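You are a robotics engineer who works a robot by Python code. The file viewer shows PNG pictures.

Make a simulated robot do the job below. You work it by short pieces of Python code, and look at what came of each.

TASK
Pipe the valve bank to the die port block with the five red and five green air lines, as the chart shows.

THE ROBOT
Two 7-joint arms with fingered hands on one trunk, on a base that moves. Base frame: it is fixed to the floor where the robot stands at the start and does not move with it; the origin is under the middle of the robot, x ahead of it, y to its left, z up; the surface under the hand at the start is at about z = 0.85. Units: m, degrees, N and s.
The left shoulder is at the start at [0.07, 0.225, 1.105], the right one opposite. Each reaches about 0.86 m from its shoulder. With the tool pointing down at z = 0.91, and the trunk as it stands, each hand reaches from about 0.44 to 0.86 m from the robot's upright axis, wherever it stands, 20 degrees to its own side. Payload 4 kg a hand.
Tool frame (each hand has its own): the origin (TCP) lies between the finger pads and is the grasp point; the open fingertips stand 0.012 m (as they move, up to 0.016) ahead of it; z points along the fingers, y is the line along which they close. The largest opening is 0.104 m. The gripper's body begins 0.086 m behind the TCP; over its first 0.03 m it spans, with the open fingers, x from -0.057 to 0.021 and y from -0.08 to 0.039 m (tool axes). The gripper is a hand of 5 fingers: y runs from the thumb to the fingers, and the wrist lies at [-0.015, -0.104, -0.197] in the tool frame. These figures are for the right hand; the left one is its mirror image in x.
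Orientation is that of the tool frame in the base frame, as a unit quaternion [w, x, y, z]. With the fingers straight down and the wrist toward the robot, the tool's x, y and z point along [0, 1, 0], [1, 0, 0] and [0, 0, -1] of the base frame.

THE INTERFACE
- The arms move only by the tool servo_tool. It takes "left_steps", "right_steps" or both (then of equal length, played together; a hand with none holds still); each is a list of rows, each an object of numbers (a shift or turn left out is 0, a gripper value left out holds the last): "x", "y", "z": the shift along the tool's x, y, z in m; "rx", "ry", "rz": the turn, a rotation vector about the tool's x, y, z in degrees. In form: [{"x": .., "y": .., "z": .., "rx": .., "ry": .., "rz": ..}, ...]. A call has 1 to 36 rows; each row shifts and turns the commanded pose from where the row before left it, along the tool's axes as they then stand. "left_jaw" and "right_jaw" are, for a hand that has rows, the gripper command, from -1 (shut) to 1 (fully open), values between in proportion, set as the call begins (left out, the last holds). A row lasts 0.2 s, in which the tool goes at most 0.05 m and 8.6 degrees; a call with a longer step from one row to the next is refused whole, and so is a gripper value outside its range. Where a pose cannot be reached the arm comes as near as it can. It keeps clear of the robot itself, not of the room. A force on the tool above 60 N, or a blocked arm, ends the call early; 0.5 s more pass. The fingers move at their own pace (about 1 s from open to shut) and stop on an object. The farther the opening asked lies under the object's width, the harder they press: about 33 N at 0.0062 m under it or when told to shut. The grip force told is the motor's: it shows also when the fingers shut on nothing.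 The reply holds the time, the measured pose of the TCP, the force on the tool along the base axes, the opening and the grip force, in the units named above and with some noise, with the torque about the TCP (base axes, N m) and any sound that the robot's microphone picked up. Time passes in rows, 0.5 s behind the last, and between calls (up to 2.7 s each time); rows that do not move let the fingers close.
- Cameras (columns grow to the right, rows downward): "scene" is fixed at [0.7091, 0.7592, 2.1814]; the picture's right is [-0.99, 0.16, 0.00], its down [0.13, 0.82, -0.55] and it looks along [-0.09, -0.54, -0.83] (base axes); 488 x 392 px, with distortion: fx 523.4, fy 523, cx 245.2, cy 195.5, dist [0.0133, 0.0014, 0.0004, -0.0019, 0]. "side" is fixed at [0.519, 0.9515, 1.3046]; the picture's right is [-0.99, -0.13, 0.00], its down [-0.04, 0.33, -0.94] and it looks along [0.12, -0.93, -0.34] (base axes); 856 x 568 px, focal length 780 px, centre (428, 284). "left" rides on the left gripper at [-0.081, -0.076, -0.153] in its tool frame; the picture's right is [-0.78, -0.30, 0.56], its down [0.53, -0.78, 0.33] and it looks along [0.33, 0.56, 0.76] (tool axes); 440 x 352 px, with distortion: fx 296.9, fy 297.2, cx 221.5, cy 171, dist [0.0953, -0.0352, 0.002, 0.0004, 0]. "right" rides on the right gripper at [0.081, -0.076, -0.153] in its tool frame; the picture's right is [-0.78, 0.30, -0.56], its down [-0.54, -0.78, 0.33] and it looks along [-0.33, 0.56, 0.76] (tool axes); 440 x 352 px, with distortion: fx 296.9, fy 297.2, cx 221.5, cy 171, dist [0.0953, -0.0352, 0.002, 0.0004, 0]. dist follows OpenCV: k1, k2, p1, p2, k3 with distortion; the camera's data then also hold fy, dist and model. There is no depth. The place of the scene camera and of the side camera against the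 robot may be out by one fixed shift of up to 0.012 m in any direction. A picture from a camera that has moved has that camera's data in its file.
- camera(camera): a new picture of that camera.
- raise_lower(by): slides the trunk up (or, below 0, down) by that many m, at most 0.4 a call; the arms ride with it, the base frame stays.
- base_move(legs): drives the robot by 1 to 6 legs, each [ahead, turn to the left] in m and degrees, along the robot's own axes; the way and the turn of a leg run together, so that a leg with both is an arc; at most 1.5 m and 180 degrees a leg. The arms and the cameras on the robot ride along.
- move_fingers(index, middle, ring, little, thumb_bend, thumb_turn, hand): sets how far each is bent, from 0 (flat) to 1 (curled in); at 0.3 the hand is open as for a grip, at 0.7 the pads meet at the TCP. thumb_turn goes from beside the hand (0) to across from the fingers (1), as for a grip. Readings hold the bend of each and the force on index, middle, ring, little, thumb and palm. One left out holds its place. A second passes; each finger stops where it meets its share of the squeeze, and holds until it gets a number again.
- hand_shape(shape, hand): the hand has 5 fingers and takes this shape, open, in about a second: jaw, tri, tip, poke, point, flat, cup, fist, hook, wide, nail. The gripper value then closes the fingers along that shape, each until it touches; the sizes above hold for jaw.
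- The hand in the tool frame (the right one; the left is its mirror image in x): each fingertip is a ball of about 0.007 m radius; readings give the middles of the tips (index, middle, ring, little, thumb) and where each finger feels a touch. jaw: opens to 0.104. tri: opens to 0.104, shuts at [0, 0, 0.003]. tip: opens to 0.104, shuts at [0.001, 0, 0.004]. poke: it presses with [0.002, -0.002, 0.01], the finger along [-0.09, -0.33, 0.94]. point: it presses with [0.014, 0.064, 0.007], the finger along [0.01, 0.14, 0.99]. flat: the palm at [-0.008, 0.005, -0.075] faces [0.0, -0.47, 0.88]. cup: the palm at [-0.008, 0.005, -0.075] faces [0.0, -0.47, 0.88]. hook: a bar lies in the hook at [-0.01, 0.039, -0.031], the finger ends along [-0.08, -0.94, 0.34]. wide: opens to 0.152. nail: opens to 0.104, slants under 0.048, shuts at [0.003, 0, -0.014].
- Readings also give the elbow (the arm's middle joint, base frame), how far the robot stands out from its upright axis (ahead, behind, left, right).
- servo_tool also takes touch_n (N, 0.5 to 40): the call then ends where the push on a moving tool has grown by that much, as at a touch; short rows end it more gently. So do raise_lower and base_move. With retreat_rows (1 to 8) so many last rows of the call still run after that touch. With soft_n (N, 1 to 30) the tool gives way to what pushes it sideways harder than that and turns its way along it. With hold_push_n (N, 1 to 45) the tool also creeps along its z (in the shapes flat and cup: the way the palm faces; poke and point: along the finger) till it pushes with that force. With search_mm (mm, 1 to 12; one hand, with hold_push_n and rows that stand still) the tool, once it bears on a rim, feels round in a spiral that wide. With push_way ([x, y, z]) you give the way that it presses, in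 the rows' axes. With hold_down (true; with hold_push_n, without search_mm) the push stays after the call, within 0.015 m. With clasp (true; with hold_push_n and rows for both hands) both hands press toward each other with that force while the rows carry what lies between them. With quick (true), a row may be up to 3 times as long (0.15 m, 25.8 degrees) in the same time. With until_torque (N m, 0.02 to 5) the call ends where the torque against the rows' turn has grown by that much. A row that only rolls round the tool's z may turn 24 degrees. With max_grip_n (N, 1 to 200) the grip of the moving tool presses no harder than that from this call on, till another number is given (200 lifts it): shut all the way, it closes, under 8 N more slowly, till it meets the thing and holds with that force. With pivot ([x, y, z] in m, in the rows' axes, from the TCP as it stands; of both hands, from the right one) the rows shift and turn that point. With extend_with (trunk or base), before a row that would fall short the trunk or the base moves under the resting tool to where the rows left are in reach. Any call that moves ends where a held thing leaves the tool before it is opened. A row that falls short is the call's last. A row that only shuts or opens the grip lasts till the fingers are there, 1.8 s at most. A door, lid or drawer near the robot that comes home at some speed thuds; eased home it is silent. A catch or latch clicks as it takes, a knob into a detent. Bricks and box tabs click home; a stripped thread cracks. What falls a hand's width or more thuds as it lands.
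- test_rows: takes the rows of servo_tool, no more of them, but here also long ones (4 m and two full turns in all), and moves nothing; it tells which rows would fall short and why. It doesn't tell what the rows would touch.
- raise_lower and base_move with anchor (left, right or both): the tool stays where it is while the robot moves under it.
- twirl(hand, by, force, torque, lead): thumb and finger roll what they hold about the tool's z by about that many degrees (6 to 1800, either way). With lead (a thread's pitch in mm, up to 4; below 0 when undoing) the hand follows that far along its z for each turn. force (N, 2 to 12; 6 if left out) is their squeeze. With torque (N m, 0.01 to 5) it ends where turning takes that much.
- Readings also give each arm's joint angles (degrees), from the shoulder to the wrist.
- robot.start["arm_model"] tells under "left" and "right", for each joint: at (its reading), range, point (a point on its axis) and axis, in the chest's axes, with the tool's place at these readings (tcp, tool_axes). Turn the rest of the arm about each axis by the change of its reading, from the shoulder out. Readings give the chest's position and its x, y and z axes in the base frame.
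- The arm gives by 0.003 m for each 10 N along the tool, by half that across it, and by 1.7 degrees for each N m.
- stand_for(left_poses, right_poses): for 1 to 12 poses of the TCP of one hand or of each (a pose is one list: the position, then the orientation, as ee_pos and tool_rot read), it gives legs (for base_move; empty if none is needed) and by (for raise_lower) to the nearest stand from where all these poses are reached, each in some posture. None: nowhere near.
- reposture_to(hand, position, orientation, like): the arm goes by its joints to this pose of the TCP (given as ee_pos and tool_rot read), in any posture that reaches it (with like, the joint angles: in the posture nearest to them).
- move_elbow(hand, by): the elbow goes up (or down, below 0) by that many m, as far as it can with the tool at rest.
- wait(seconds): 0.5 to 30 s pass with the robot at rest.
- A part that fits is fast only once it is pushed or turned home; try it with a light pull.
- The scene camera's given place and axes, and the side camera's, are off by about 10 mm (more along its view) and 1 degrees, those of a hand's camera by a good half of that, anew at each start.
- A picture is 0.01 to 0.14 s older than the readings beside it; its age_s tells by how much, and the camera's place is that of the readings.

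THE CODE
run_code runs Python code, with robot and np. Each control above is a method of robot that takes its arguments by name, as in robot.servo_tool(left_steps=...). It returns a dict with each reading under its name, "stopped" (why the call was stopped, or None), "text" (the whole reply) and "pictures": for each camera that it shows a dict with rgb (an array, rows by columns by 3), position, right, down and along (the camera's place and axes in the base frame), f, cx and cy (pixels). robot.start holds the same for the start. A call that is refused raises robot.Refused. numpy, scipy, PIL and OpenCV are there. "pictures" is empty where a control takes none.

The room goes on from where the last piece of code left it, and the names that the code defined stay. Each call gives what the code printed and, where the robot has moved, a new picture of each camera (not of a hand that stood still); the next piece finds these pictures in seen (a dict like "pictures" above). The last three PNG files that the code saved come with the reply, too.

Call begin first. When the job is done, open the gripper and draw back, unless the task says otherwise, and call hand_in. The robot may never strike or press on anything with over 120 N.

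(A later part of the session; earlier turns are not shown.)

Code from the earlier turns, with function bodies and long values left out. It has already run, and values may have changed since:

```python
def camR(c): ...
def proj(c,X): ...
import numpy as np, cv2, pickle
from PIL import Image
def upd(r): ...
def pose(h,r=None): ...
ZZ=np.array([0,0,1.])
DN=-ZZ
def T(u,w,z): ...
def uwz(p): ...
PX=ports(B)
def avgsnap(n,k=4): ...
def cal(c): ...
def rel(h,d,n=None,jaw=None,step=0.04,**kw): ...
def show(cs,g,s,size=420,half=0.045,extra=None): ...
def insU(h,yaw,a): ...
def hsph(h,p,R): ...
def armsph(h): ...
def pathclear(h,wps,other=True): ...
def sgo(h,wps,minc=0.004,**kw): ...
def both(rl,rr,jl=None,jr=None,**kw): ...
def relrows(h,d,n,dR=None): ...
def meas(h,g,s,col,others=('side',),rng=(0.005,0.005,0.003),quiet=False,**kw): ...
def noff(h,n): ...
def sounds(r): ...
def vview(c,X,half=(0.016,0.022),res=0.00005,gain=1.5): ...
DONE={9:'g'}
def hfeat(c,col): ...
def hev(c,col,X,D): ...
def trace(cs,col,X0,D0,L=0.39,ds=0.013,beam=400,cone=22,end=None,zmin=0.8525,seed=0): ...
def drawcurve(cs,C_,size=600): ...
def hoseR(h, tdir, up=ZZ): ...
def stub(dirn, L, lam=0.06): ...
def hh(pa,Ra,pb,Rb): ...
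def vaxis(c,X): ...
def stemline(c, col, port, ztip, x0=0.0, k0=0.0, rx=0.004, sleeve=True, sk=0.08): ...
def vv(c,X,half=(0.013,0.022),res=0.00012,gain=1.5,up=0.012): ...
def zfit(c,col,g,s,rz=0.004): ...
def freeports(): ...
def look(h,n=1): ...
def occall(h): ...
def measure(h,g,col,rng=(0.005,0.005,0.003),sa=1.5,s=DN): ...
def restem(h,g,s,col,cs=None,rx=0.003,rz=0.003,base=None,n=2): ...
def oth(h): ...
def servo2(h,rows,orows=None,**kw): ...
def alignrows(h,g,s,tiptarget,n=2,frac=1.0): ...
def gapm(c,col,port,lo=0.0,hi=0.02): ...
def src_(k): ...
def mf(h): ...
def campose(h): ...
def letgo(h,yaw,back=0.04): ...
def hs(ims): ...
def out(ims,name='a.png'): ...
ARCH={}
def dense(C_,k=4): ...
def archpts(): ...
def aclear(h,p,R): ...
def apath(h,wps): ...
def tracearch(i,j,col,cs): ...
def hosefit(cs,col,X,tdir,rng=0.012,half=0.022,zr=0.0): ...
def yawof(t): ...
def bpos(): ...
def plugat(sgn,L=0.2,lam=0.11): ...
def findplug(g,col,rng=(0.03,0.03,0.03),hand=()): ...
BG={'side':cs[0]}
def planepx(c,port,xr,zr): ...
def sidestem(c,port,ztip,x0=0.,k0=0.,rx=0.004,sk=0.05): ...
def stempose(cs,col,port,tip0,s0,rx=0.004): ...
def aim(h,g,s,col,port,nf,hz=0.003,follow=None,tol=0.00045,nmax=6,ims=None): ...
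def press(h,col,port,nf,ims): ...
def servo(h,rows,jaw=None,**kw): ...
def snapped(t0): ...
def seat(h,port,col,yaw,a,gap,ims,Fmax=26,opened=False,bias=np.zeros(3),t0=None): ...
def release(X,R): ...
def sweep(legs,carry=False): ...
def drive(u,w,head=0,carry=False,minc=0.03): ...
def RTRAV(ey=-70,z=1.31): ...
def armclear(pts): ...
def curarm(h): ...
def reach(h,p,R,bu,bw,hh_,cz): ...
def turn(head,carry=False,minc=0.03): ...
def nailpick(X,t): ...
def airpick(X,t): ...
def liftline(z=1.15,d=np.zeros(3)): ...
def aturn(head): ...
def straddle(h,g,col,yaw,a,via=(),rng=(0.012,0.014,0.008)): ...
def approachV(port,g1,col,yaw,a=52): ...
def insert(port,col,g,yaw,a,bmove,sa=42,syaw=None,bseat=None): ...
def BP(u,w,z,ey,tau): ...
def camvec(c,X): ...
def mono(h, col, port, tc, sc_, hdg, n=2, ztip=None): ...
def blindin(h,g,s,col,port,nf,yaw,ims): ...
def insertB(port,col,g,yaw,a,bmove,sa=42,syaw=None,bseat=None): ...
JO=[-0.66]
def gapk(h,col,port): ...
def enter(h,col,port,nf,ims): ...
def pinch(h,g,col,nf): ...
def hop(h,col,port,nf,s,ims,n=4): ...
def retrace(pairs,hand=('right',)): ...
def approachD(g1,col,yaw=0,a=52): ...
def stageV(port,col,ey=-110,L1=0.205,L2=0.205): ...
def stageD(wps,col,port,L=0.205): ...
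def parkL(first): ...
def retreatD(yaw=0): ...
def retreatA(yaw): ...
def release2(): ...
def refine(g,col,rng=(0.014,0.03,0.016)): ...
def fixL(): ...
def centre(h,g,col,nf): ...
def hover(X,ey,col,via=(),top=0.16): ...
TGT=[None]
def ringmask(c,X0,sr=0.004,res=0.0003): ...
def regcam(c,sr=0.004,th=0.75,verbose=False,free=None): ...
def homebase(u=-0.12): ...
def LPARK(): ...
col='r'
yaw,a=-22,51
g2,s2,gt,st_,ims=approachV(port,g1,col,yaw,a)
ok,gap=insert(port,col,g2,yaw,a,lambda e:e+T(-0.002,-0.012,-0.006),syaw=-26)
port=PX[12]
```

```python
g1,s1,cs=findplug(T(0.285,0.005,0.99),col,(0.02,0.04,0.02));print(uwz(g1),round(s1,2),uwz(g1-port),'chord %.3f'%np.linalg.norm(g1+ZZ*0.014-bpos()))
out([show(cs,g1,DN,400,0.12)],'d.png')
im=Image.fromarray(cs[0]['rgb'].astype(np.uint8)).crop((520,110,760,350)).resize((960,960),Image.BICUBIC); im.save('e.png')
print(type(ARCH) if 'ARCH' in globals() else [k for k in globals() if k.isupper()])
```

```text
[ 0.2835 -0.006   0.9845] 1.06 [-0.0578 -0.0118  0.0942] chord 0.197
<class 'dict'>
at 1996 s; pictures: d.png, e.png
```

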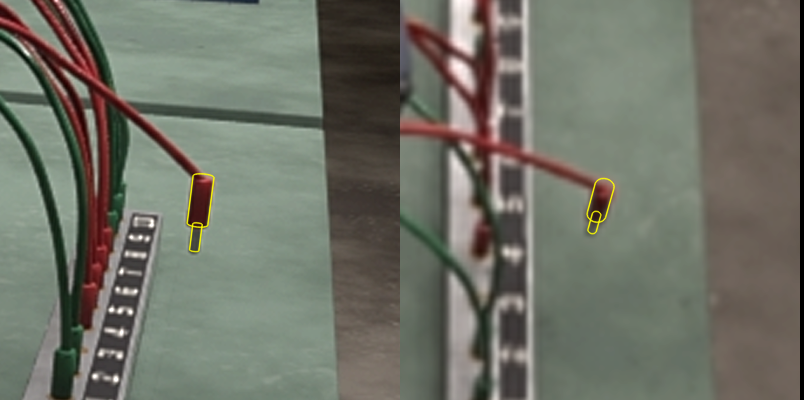

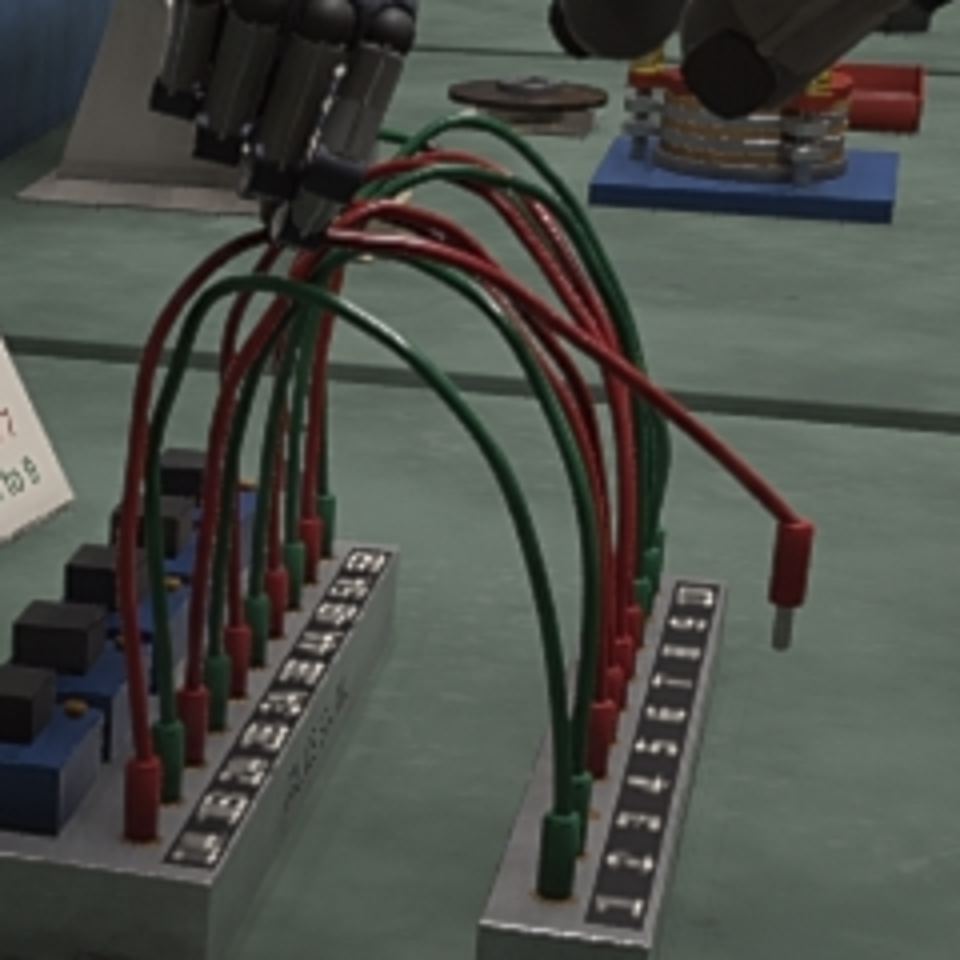

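```python
wps=[BP(0.449,0.043,1.096,17,-20)]
print(apath('right',wps));sgo('right',wps,step=0.008,astep=3,touch_n=5);upd(robot.wait(seconds=2.5))
g1,s1,cs=findplug(T(0.295,0.005,0.972),col,(0.02,0.03,0.022));print(uwz(bpos()),mf('right'),uwz(g1),round(s1,2),uwz(g1-port),'chord %.3f'%np.linalg.norm(g1+ZZ*0.014-bpos()))
out([show(cs,g1,DN,400,0.12)],'d.png')
```

```text
(-0.008, 'itip', array([0.45 , 0.06 , 1.078]))
[0.4484 0.0423 1.0959] [-0.18  0.05 -0.23] [0.289  0.0075 0.9745] 1.05 [-0.0523  0.0017  0.0842] chord 0.195
at 2000 s; pictures: scene, right, side, d.png
```

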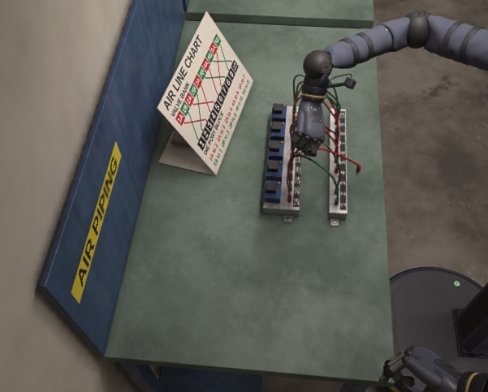

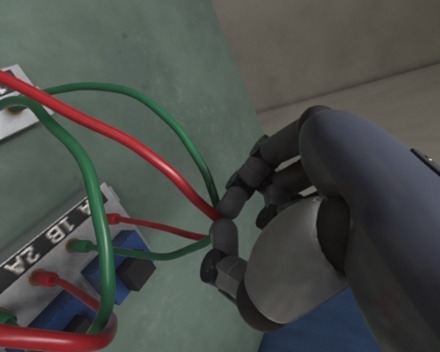

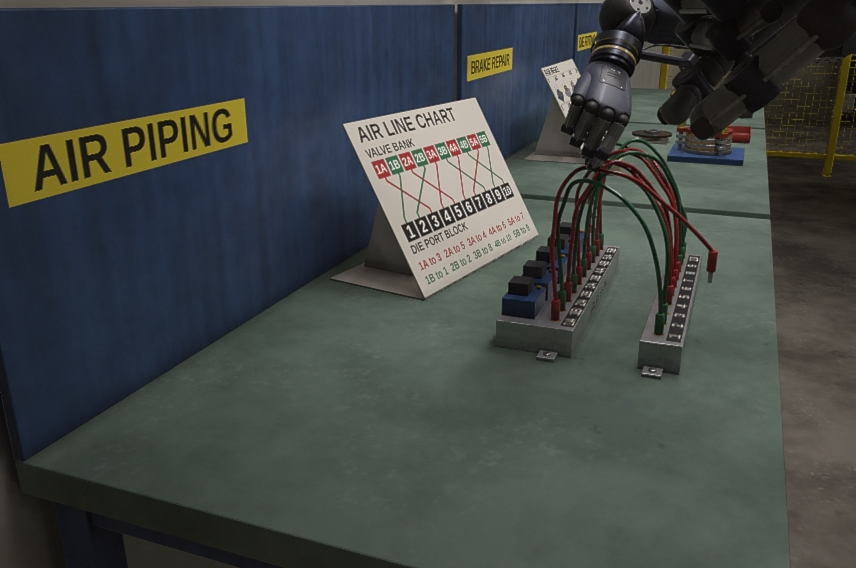

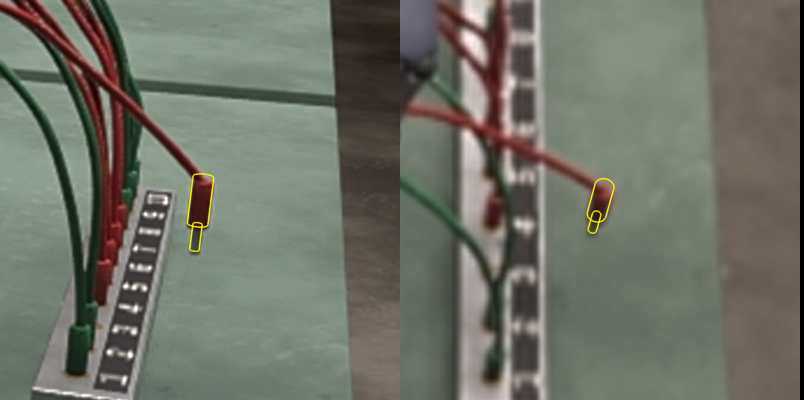

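```python
JO[0]=-0.68; TGT[0]=12; yaw,a=1,55
g2,s2,gt,st_,ims=approachD(g1,col,yaw,a)
print(uwz(g2),s2,gt,st_)
```

```text
arch clearance (0.045, 'ttip', array([0.342, 0.042, 0.974]))
  t 2007.0 sleeve [0.2892 0.0101 0.9714] [0.0024 0.0007] tool [0.0151 0.015  0.0405] 0.34 [128, 70] 1.23
  restem [0.2891 0.0102 0.9714] [(0.6, -0.02, 3.964), (0.0, -0.0, 0.028)]
  t 2009.0 sleeve [0.2892 0.011  0.9718] [0.0015 0.0197] n,y,s: -0.0008 -0.0011 -0.0010 [(0.95, -0.02, 4.1), (0.1, -0.0, 0.03)]
  t 2009.3 sleeve [0.2892 0.01   0.9715] [-0.0015 -0.0197] n,y,s: -0.0013 0.0007 -0.0010 [(-1.1, 0.02, 4.139), (-0.0, 0.0, 0.029)]
  t 2009.8 sleeve [0.2892 0.0111 0.9714] [0.0015 0.0197] n,y,s: 0.0007 -0.0006 0.0000 [(1.15, -0.02, 4.099), (-0.0, -0.0, 0.027)]
[0.2892 0.0111 0.9714] [-0. -0. -1.] [-0.0001 -0.0003  0.0037] [-0.8164 -0.0005  0.5773]
at 2010 s; pictures: scene, left, side
```

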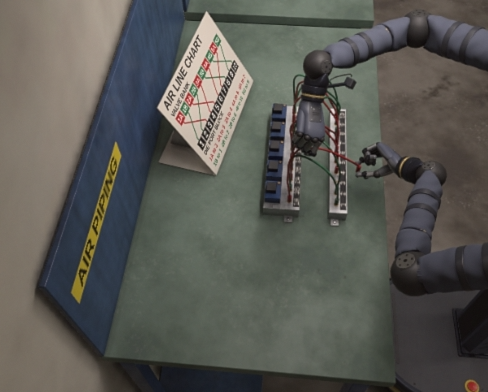

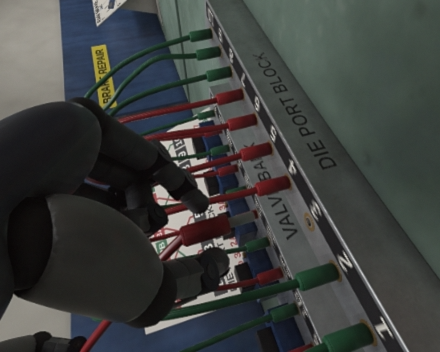

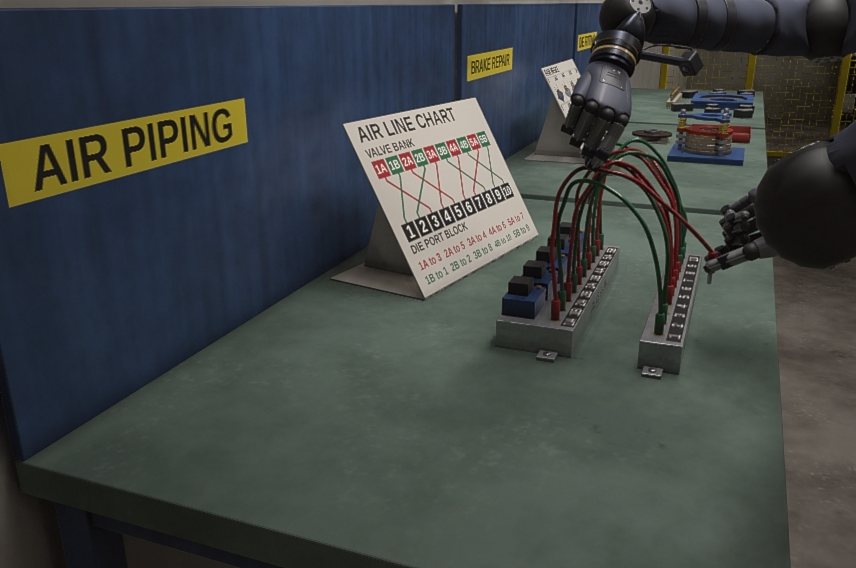

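```python
ok,gap=insertB(port,col,g2,1,55,lambda e:T(-0.022,-0.009,-0.007),bseat=T(-0.004,0,0),sa=45)
print(ok,gap)
```

```text
pinched t 2012.0 [5.1, 0.1, 0.1, 0.0, 5.1, 0.1] 0.005 noff 0.0 [0.2896 0.0127 0.9705] [0.0353 0.0466] [(3.35, -0.06, 2.599), (1.5, -0.04, 0.028)] goff -0.0008
  t 2014.0 tip [1.41 1.58 7.8 ] s [0.011 0.098] noff 0.0002 [(2.0, -0.09, 2.898), (1.5, -0.02, 0.054)]
  t 2014.8 tip [0.51 0.65 5.31] s [0.003 0.03 ] noff 0.0001 [(0.8, -0.03, 2.823), (0.55, -0.0, 0.05)]
  clear (0.0288, 'die', 'ipip') (0.013, 'rpip', array([ 0.346, -0.037,  0.966]))
  ref [-7.49  0.65  5.28] [ 0.06  0.03 -0.  ]
  t 2015.3 mono [-0.07 -0.48  2.08] 0.05
STOPPED: stopped in row 8 (left hand): the force on the tool changed by as much as was asked; the comman
  enter t 2017.4 gap 0.0111 est 0.0103 [-0.1 -0.9  0.8] -0.0005
  press 2018.8 gap 0.0106 [-0.05  0.14  3.7 ] [12.6, 0.0, 0.0, 0.0, 12.5, 0.0] -0.0003 []
  press 2019.6 gap 0.0077 [ 0.57 -0.2   4.31] [13.5, 0.0, 0.0, 0.0, 13.3, 0.0] -0.0002 []
  press 2020.4 gap 0.0063 [0.76 0.31 7.59] [13.3, 0.0, 0.0, 0.0, 13.9, 0.0] 0.0003 []
  shoulder err [-0.1  0.5  0.1] shut [3.1, 0.0, 0.1, 0.0, 1.4, 0.0] 0.0001 [ 0.35 -0.07  1.25] noff -0.0007
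   2026.3 [ 0.8 -0.5 37.8] gap 0.0058 [0.9 0.6 9.9] [7.0, 0.1, 0.0, 0.1, 3.9, 0.0] 0.0001 []
   2027.4 [ 0.6 -0.6 36.5] gap 0.0049 [ 1.7  1.1 17.1] [9.9, 0.0, 0.0, 0.0, 6.6, 0.0] 0.0001 []
   2028.5 [ 1.7 -0.9 35.7] gap 0.0044 [ 1.7  2.6 20. ] [11.3, 0.0, 0.1, 0.0, 8.5, 0.0] 0.0001 []
   2029.3 [ 2.2  0.1 34.9] gap 0.0043 [ 1.   5.2 24.6] [11.8, 0.0, 0.0, 0.1, 11.8, 0.0] 0.0001 []
   2030.0 [ 1.8  1.2 30.5] gap 0.0002 [ 0.2  3.3 21.6] [14.6, 0.0, 0.0, 0.0, 11.7, 0.0] 0.0001 ['heard: snap']
  seat True gap -0.0014
True -0.0013794533063671167
at 2033 s; pictures: scene, right, left, side, b.png, a.png
```

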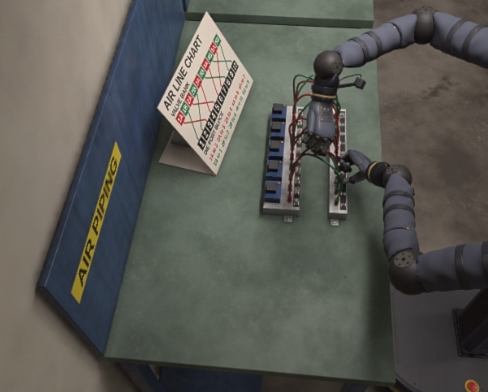

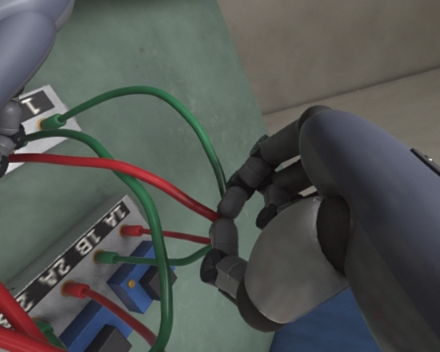

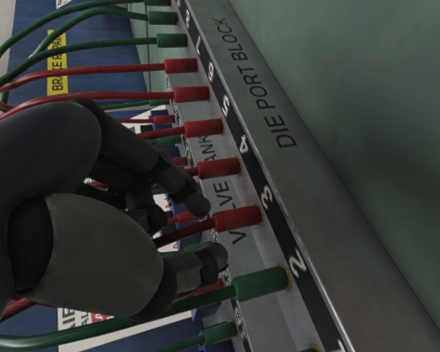

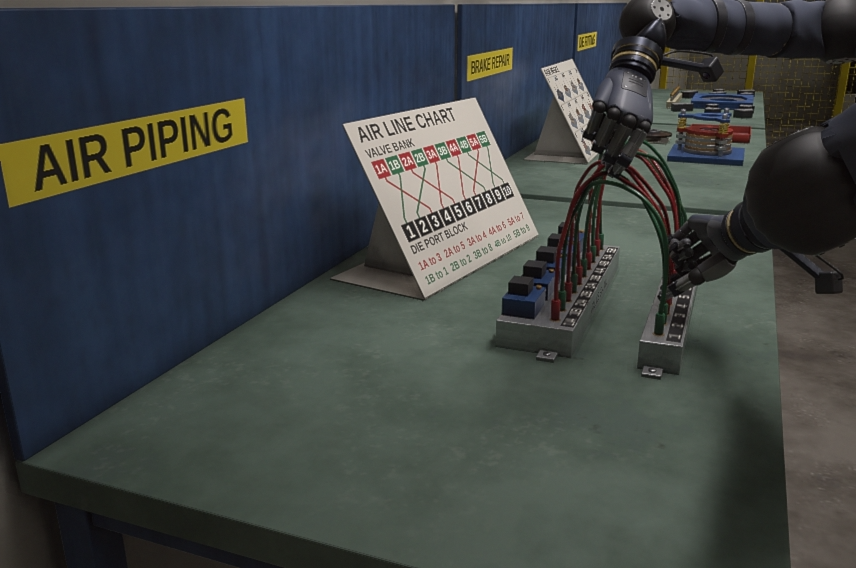

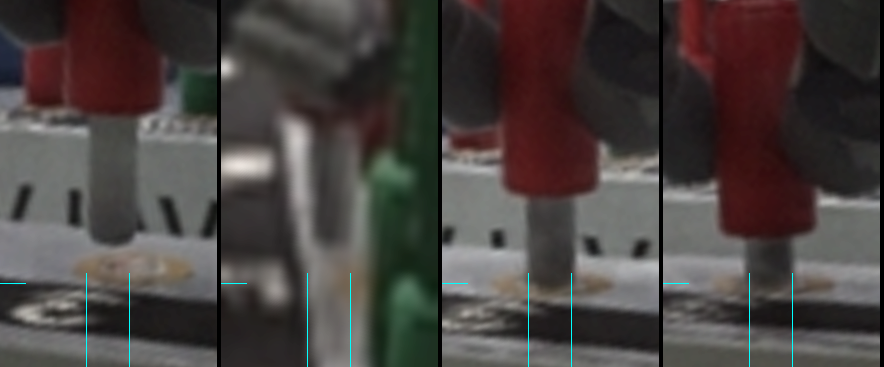

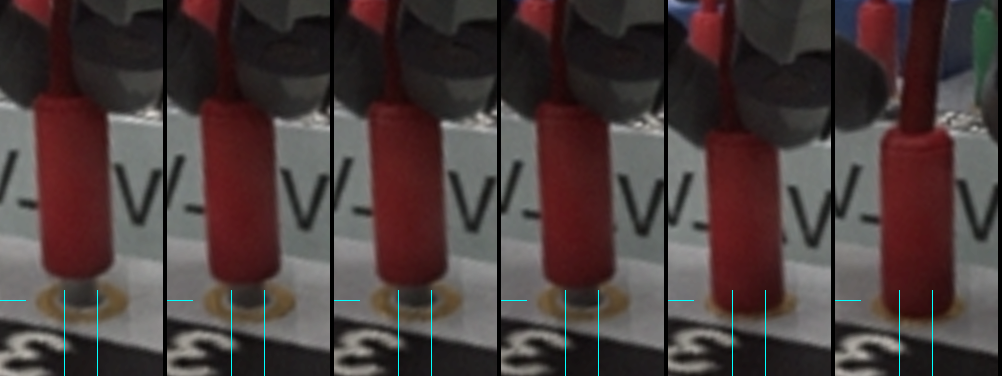

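```python
DONE[12]='r'
r=rel('left',T(-0.045,0,0.006),n=4); parkL(T(-0.005,0.17,0.04))
X=bpos(); u_,w_,z_=uwz(X); print(u_,w_,z_)
wps=[BP(u_,w_,z_+0.003,19,0)]
print(apath('right',wps)); sgo('right',wps,step=0.008,astep=3,touch_n=5)
print(mf('right'))
```

```text
park (0.03, 'lpip', array([0.343, 0.039, 0.99 ]))
0.4226434040730583 0.035187705841577446 1.0902416168014901
(0.006, 'idip', array([0.426, 0.068, 1.074]))
[-0.2 -0.1 -0.6]
at 2042 s; pictures: scene, right, left, side
```

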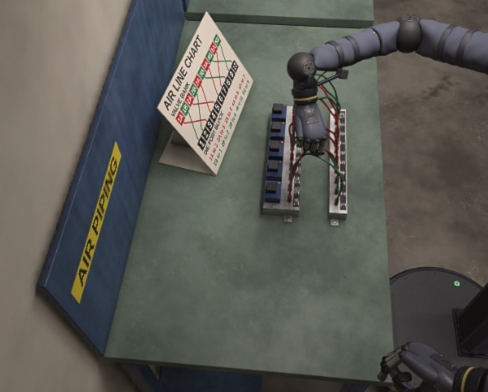

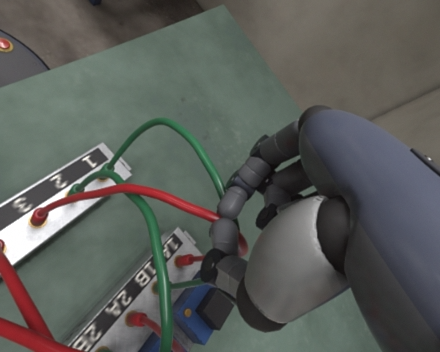

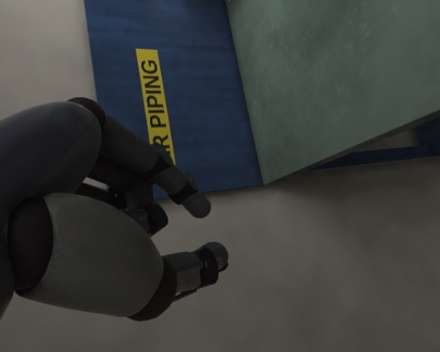

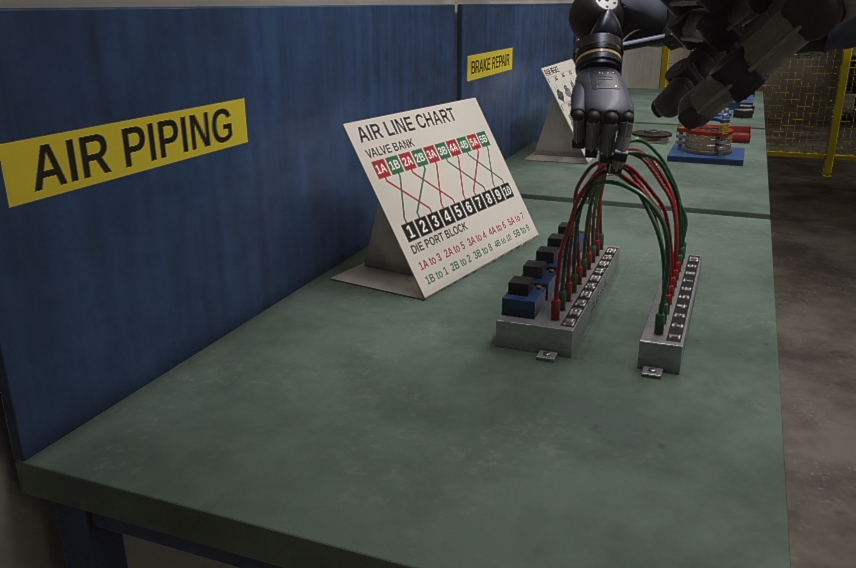

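```python
release2()
retrace([(0,12,'r')])
```

```text
[ 0.2 -0.3 -0.1] []
0 12 2.36 apex [0.424 0.035 1.082]
at 2046 s; pictures: scene, right, side, a.png
```

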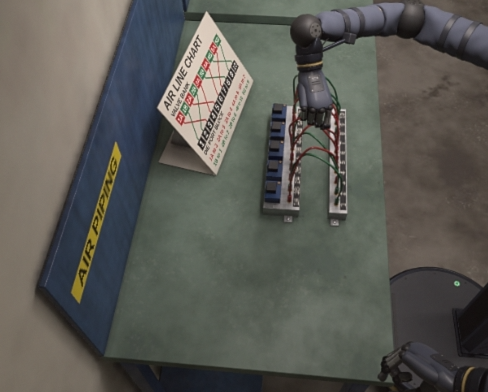

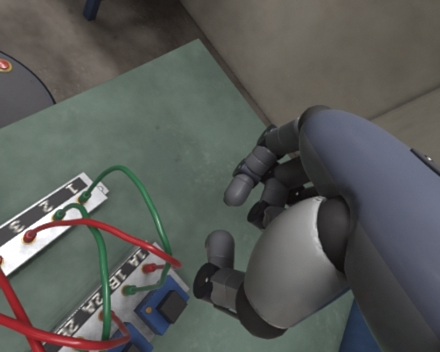

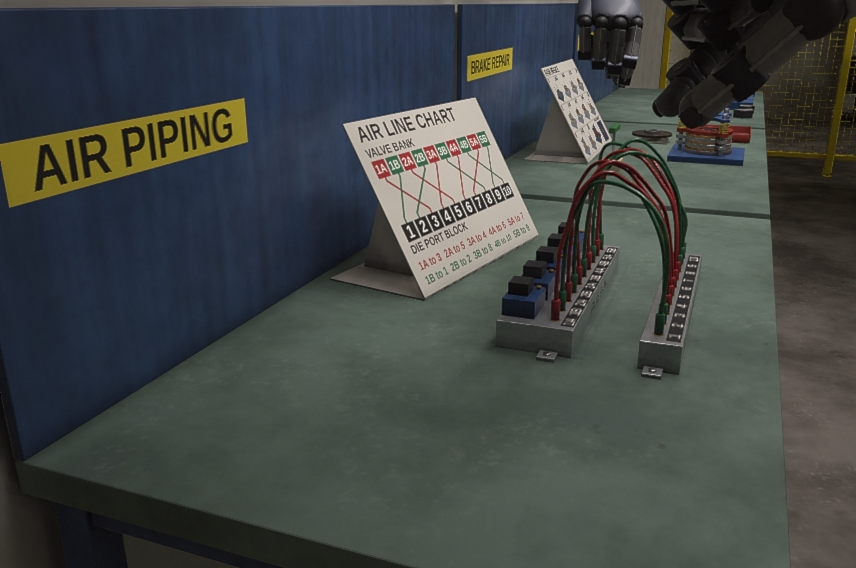

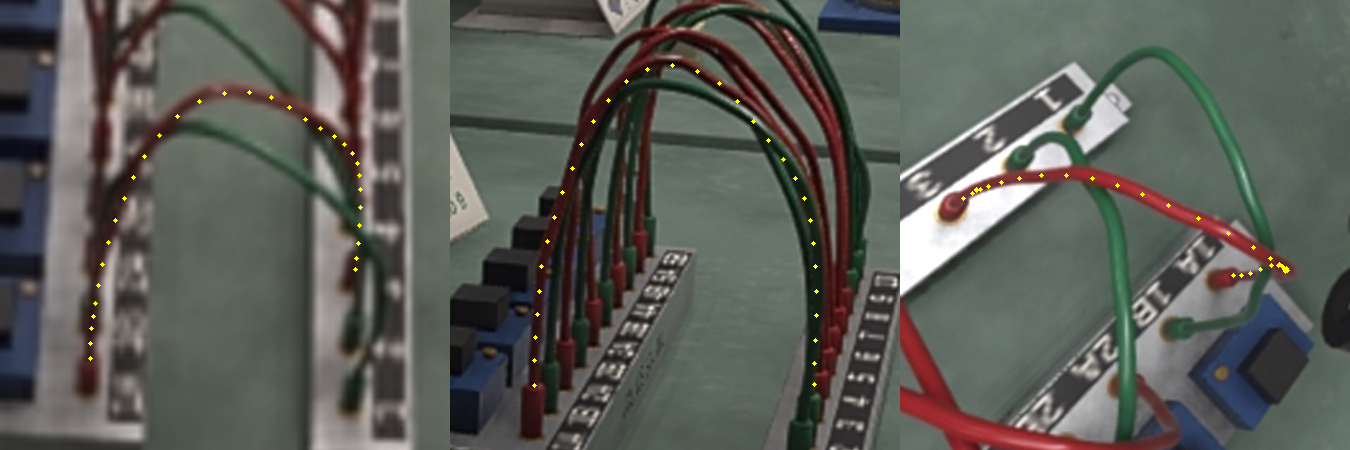

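```python
print(apath('right',[RTRAV(-60,1.31)]))
r=rel('right',[0,0,0.08],step=0.03)
sgo('right',[RTRAV(-60,1.31)])
drive(-0.135,-0.06,0)
print(uwz(pose('left')[0]),uwz(pose('right')[0]))
```

```text
(0.102, 'ttip', array([0.424, 0.035, 1.082]))
sweep (0.199, 'arch')
base [[0.0, 87.18], [-0.26, 0.0], [0.0, -87.9]] (array([-0.1417, -0.0584]), -1.578801902407406) None []
[0.2976 0.395  1.2513] [ 0.4178 -0.1275  1.2942]
at 2060 s; pictures: scene, right, left, side
```

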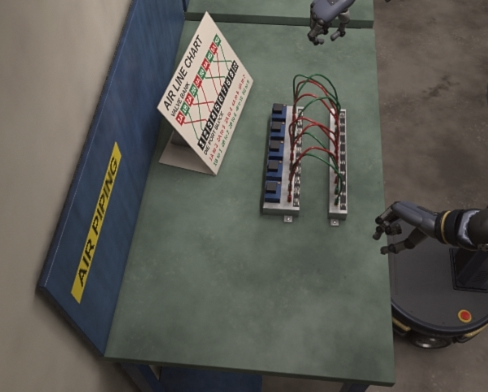

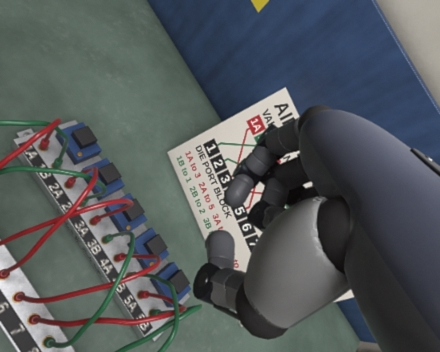

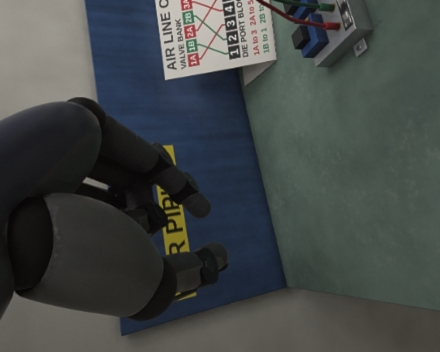

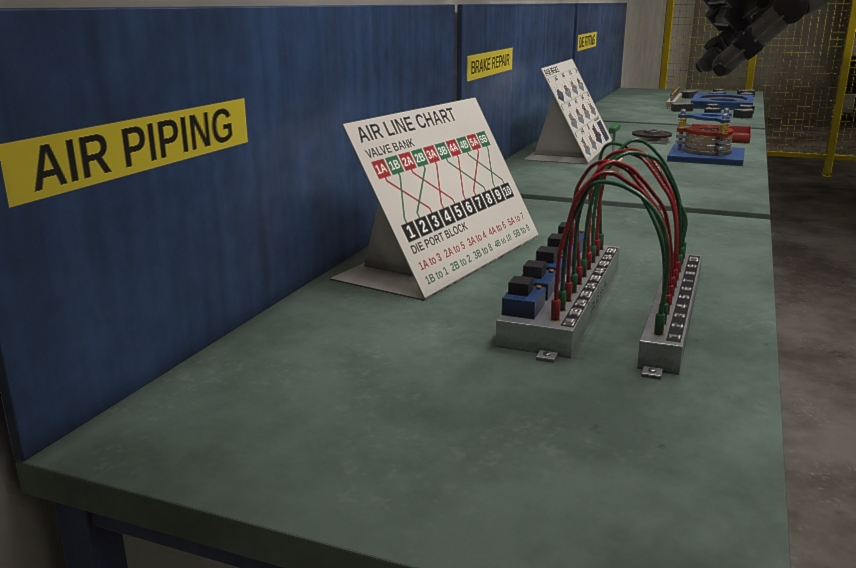

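```python
R=insU('left',0,50)
VW=[]
wps=[(T(0.28,0.25,1.08),insU('left',5,45)),(T(0.285,0.12,0.97),R),(T(0.29,0.06,0.945),R)]
print(apath('left',wps), pathclear('left',wps))
sgo('left',wps,step=0.035)
VW.append(cal(avgsnap('left',4)))
for w_ in (-0.02,-0.10,-0.18):
    wps=[(T(0.29,w_,0.945),R)]
    print(apath('left',wps), pathclear('left',wps))
    sgo('left',wps,step=0.02,touch_n=6)
    VW.append(cal(avgsnap('left',4)))
    print(uwz(pose('left')[0]),uwz(np.array(VW[-1]['position'])))
ims=[np.rot90(c['rgb'],-1) for c in VW]
Image.fromarray(np.hstack(ims)).resize((352*4*5//4,440*5//4),Image.BICUBIC).save('a.png')
```

```text
(0.039, 'itip', array([0.342, 0.044, 0.942])) (0.0703, 'die', 'ipip')
(0.039, 'ttip', array([0.342, 0.044, 0.942])) (0.0703, 'die', 'ipip')
[ 0.2919 -0.0197  0.9459] [0.1369 0.0524 0.9678]
(0.04, 'ttip', array([ 0.345, -0.032,  0.944])) (0.0702, 'die', 'ipip')
[ 0.2888 -0.0999  0.9436] [ 0.1326 -0.0273  0.9652]
(0.035, 'itip', array([ 0.338, -0.196,  0.938])) (0.0698, 'die', 'ipip')
[ 0.2894 -0.1814  0.945 ] [ 0.1347 -0.1084  0.967 ]
at 2075 s; pictures: scene, left, side, a.png
```

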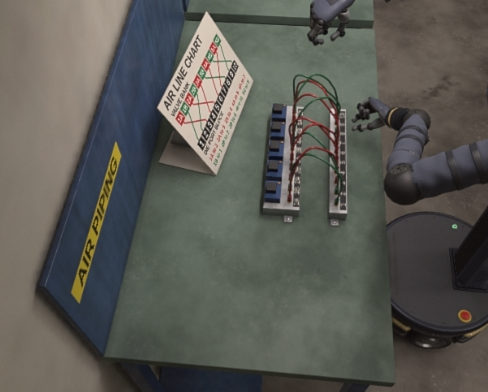

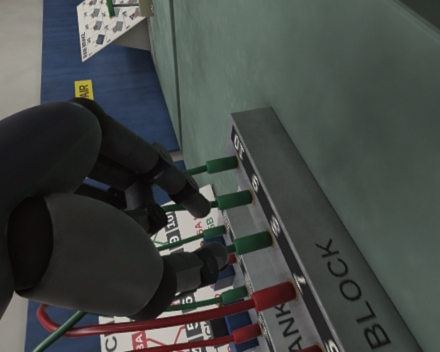

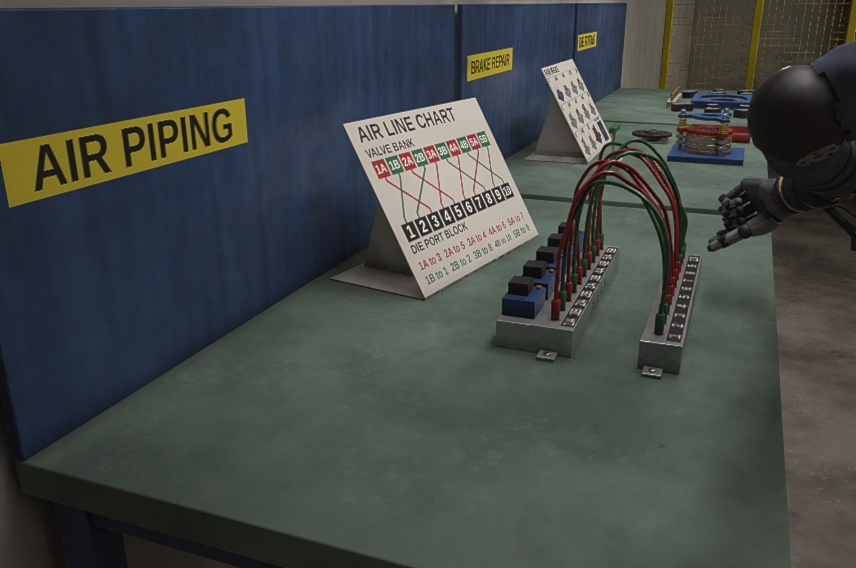

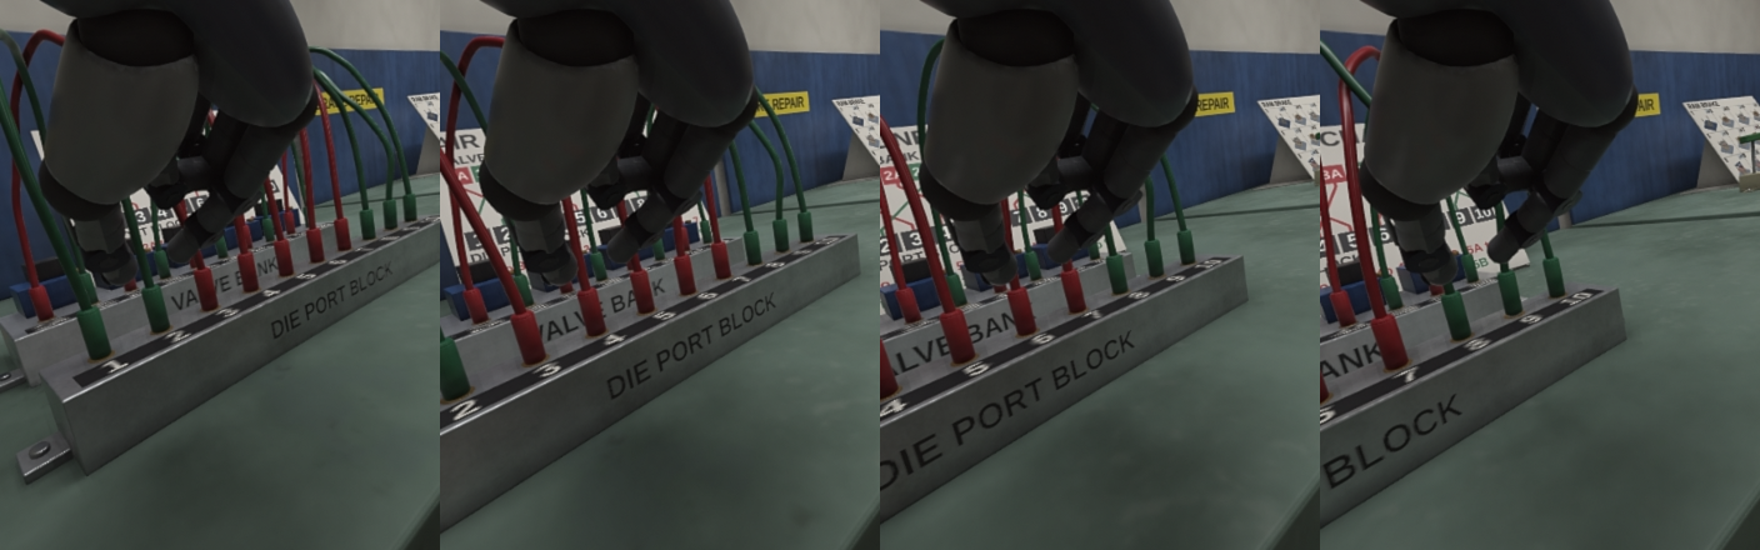

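```python
VH=[]
for w_,z_ in ((-0.25,0.955),(-0.25,0.985),(-0.17,0.985),(-0.09,0.985),(-0.01,0.985),(0.06,0.985)):
    wps=[(T(0.285,w_,z_),R)]
    print(apath('left',wps), pathclear('left',wps))
    sgo('left',wps,step=0.02,touch_n=6)
    (VW if z_<0.96 else VH).append(cal(avgsnap('left',4)))
def rowwarp(c,u,w0=0.11,w1=-0.29,z0=0.875,z1=0.935,res=0.00025,gain=1.6):
    ws=np.arange(w0,w1,-res);zs=np.arange(z1,z0,-res)
    O=T(u,0,0);ew=T(u,1,0)-O
    X=O[None,None]+ws[None,:,None]*ew+zs[:,None,None]*np.array([0,0,1.])
    p=proj(c,X.reshape(-1,3)).reshape(len(zs),len(ws),2).astype(np.float32)
    Xc=(X-np.array(c['position']))@camR(c).T
    bad=(np.abs(Xc[...,0]/Xc[...,2])>0.85)|(np.abs(Xc[...,1]/Xc[...,2])>0.7)
    p[bad]=-10
    im=cv2.remap(c['rgb'],p[...,0],p[...,1],cv2.INTER_CUBIC).astype(float)*gain
    im=np.clip(im,0,255).astype(np.uint8)
    for z in (0.8903,0.9183):
        im[int((z1-z)/res),::6]=(0,255,255)
    return im
Image.fromarray(np.vstack([rowwarp(c,0.3413) for c in VW])).save('a.png')
Image.fromarray(np.vstack([rowwarp(c,0.4761) for c in VH])).save('b.png')
```

```text
(0.037, 'itip', array([ 0.338, -0.197,  0.941])) (0.0717, 'die', 'ipip')
(0.041, 'ttip', array([ 0.339, -0.226,  0.955])) (0.085, 'die', 'ipip')
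(0.044, 'ttip', array([ 0.342, -0.199,  0.973])) (0.1084, 'die', 'ipip')
(0.048, 'ttip', array([ 0.346, -0.117,  0.976])) (0.1085, 'die', 'ipip')
(0.048, 'ttip', array([ 0.347, -0.038,  0.975])) (0.1075, 'die', 'ipip')
(0.043, 'ttip', array([0.342, 0.041, 0.977])) (0.107, 'die', 'ipip')
at 2094 s; pictures: scene, left, side, a.png, b.png
```

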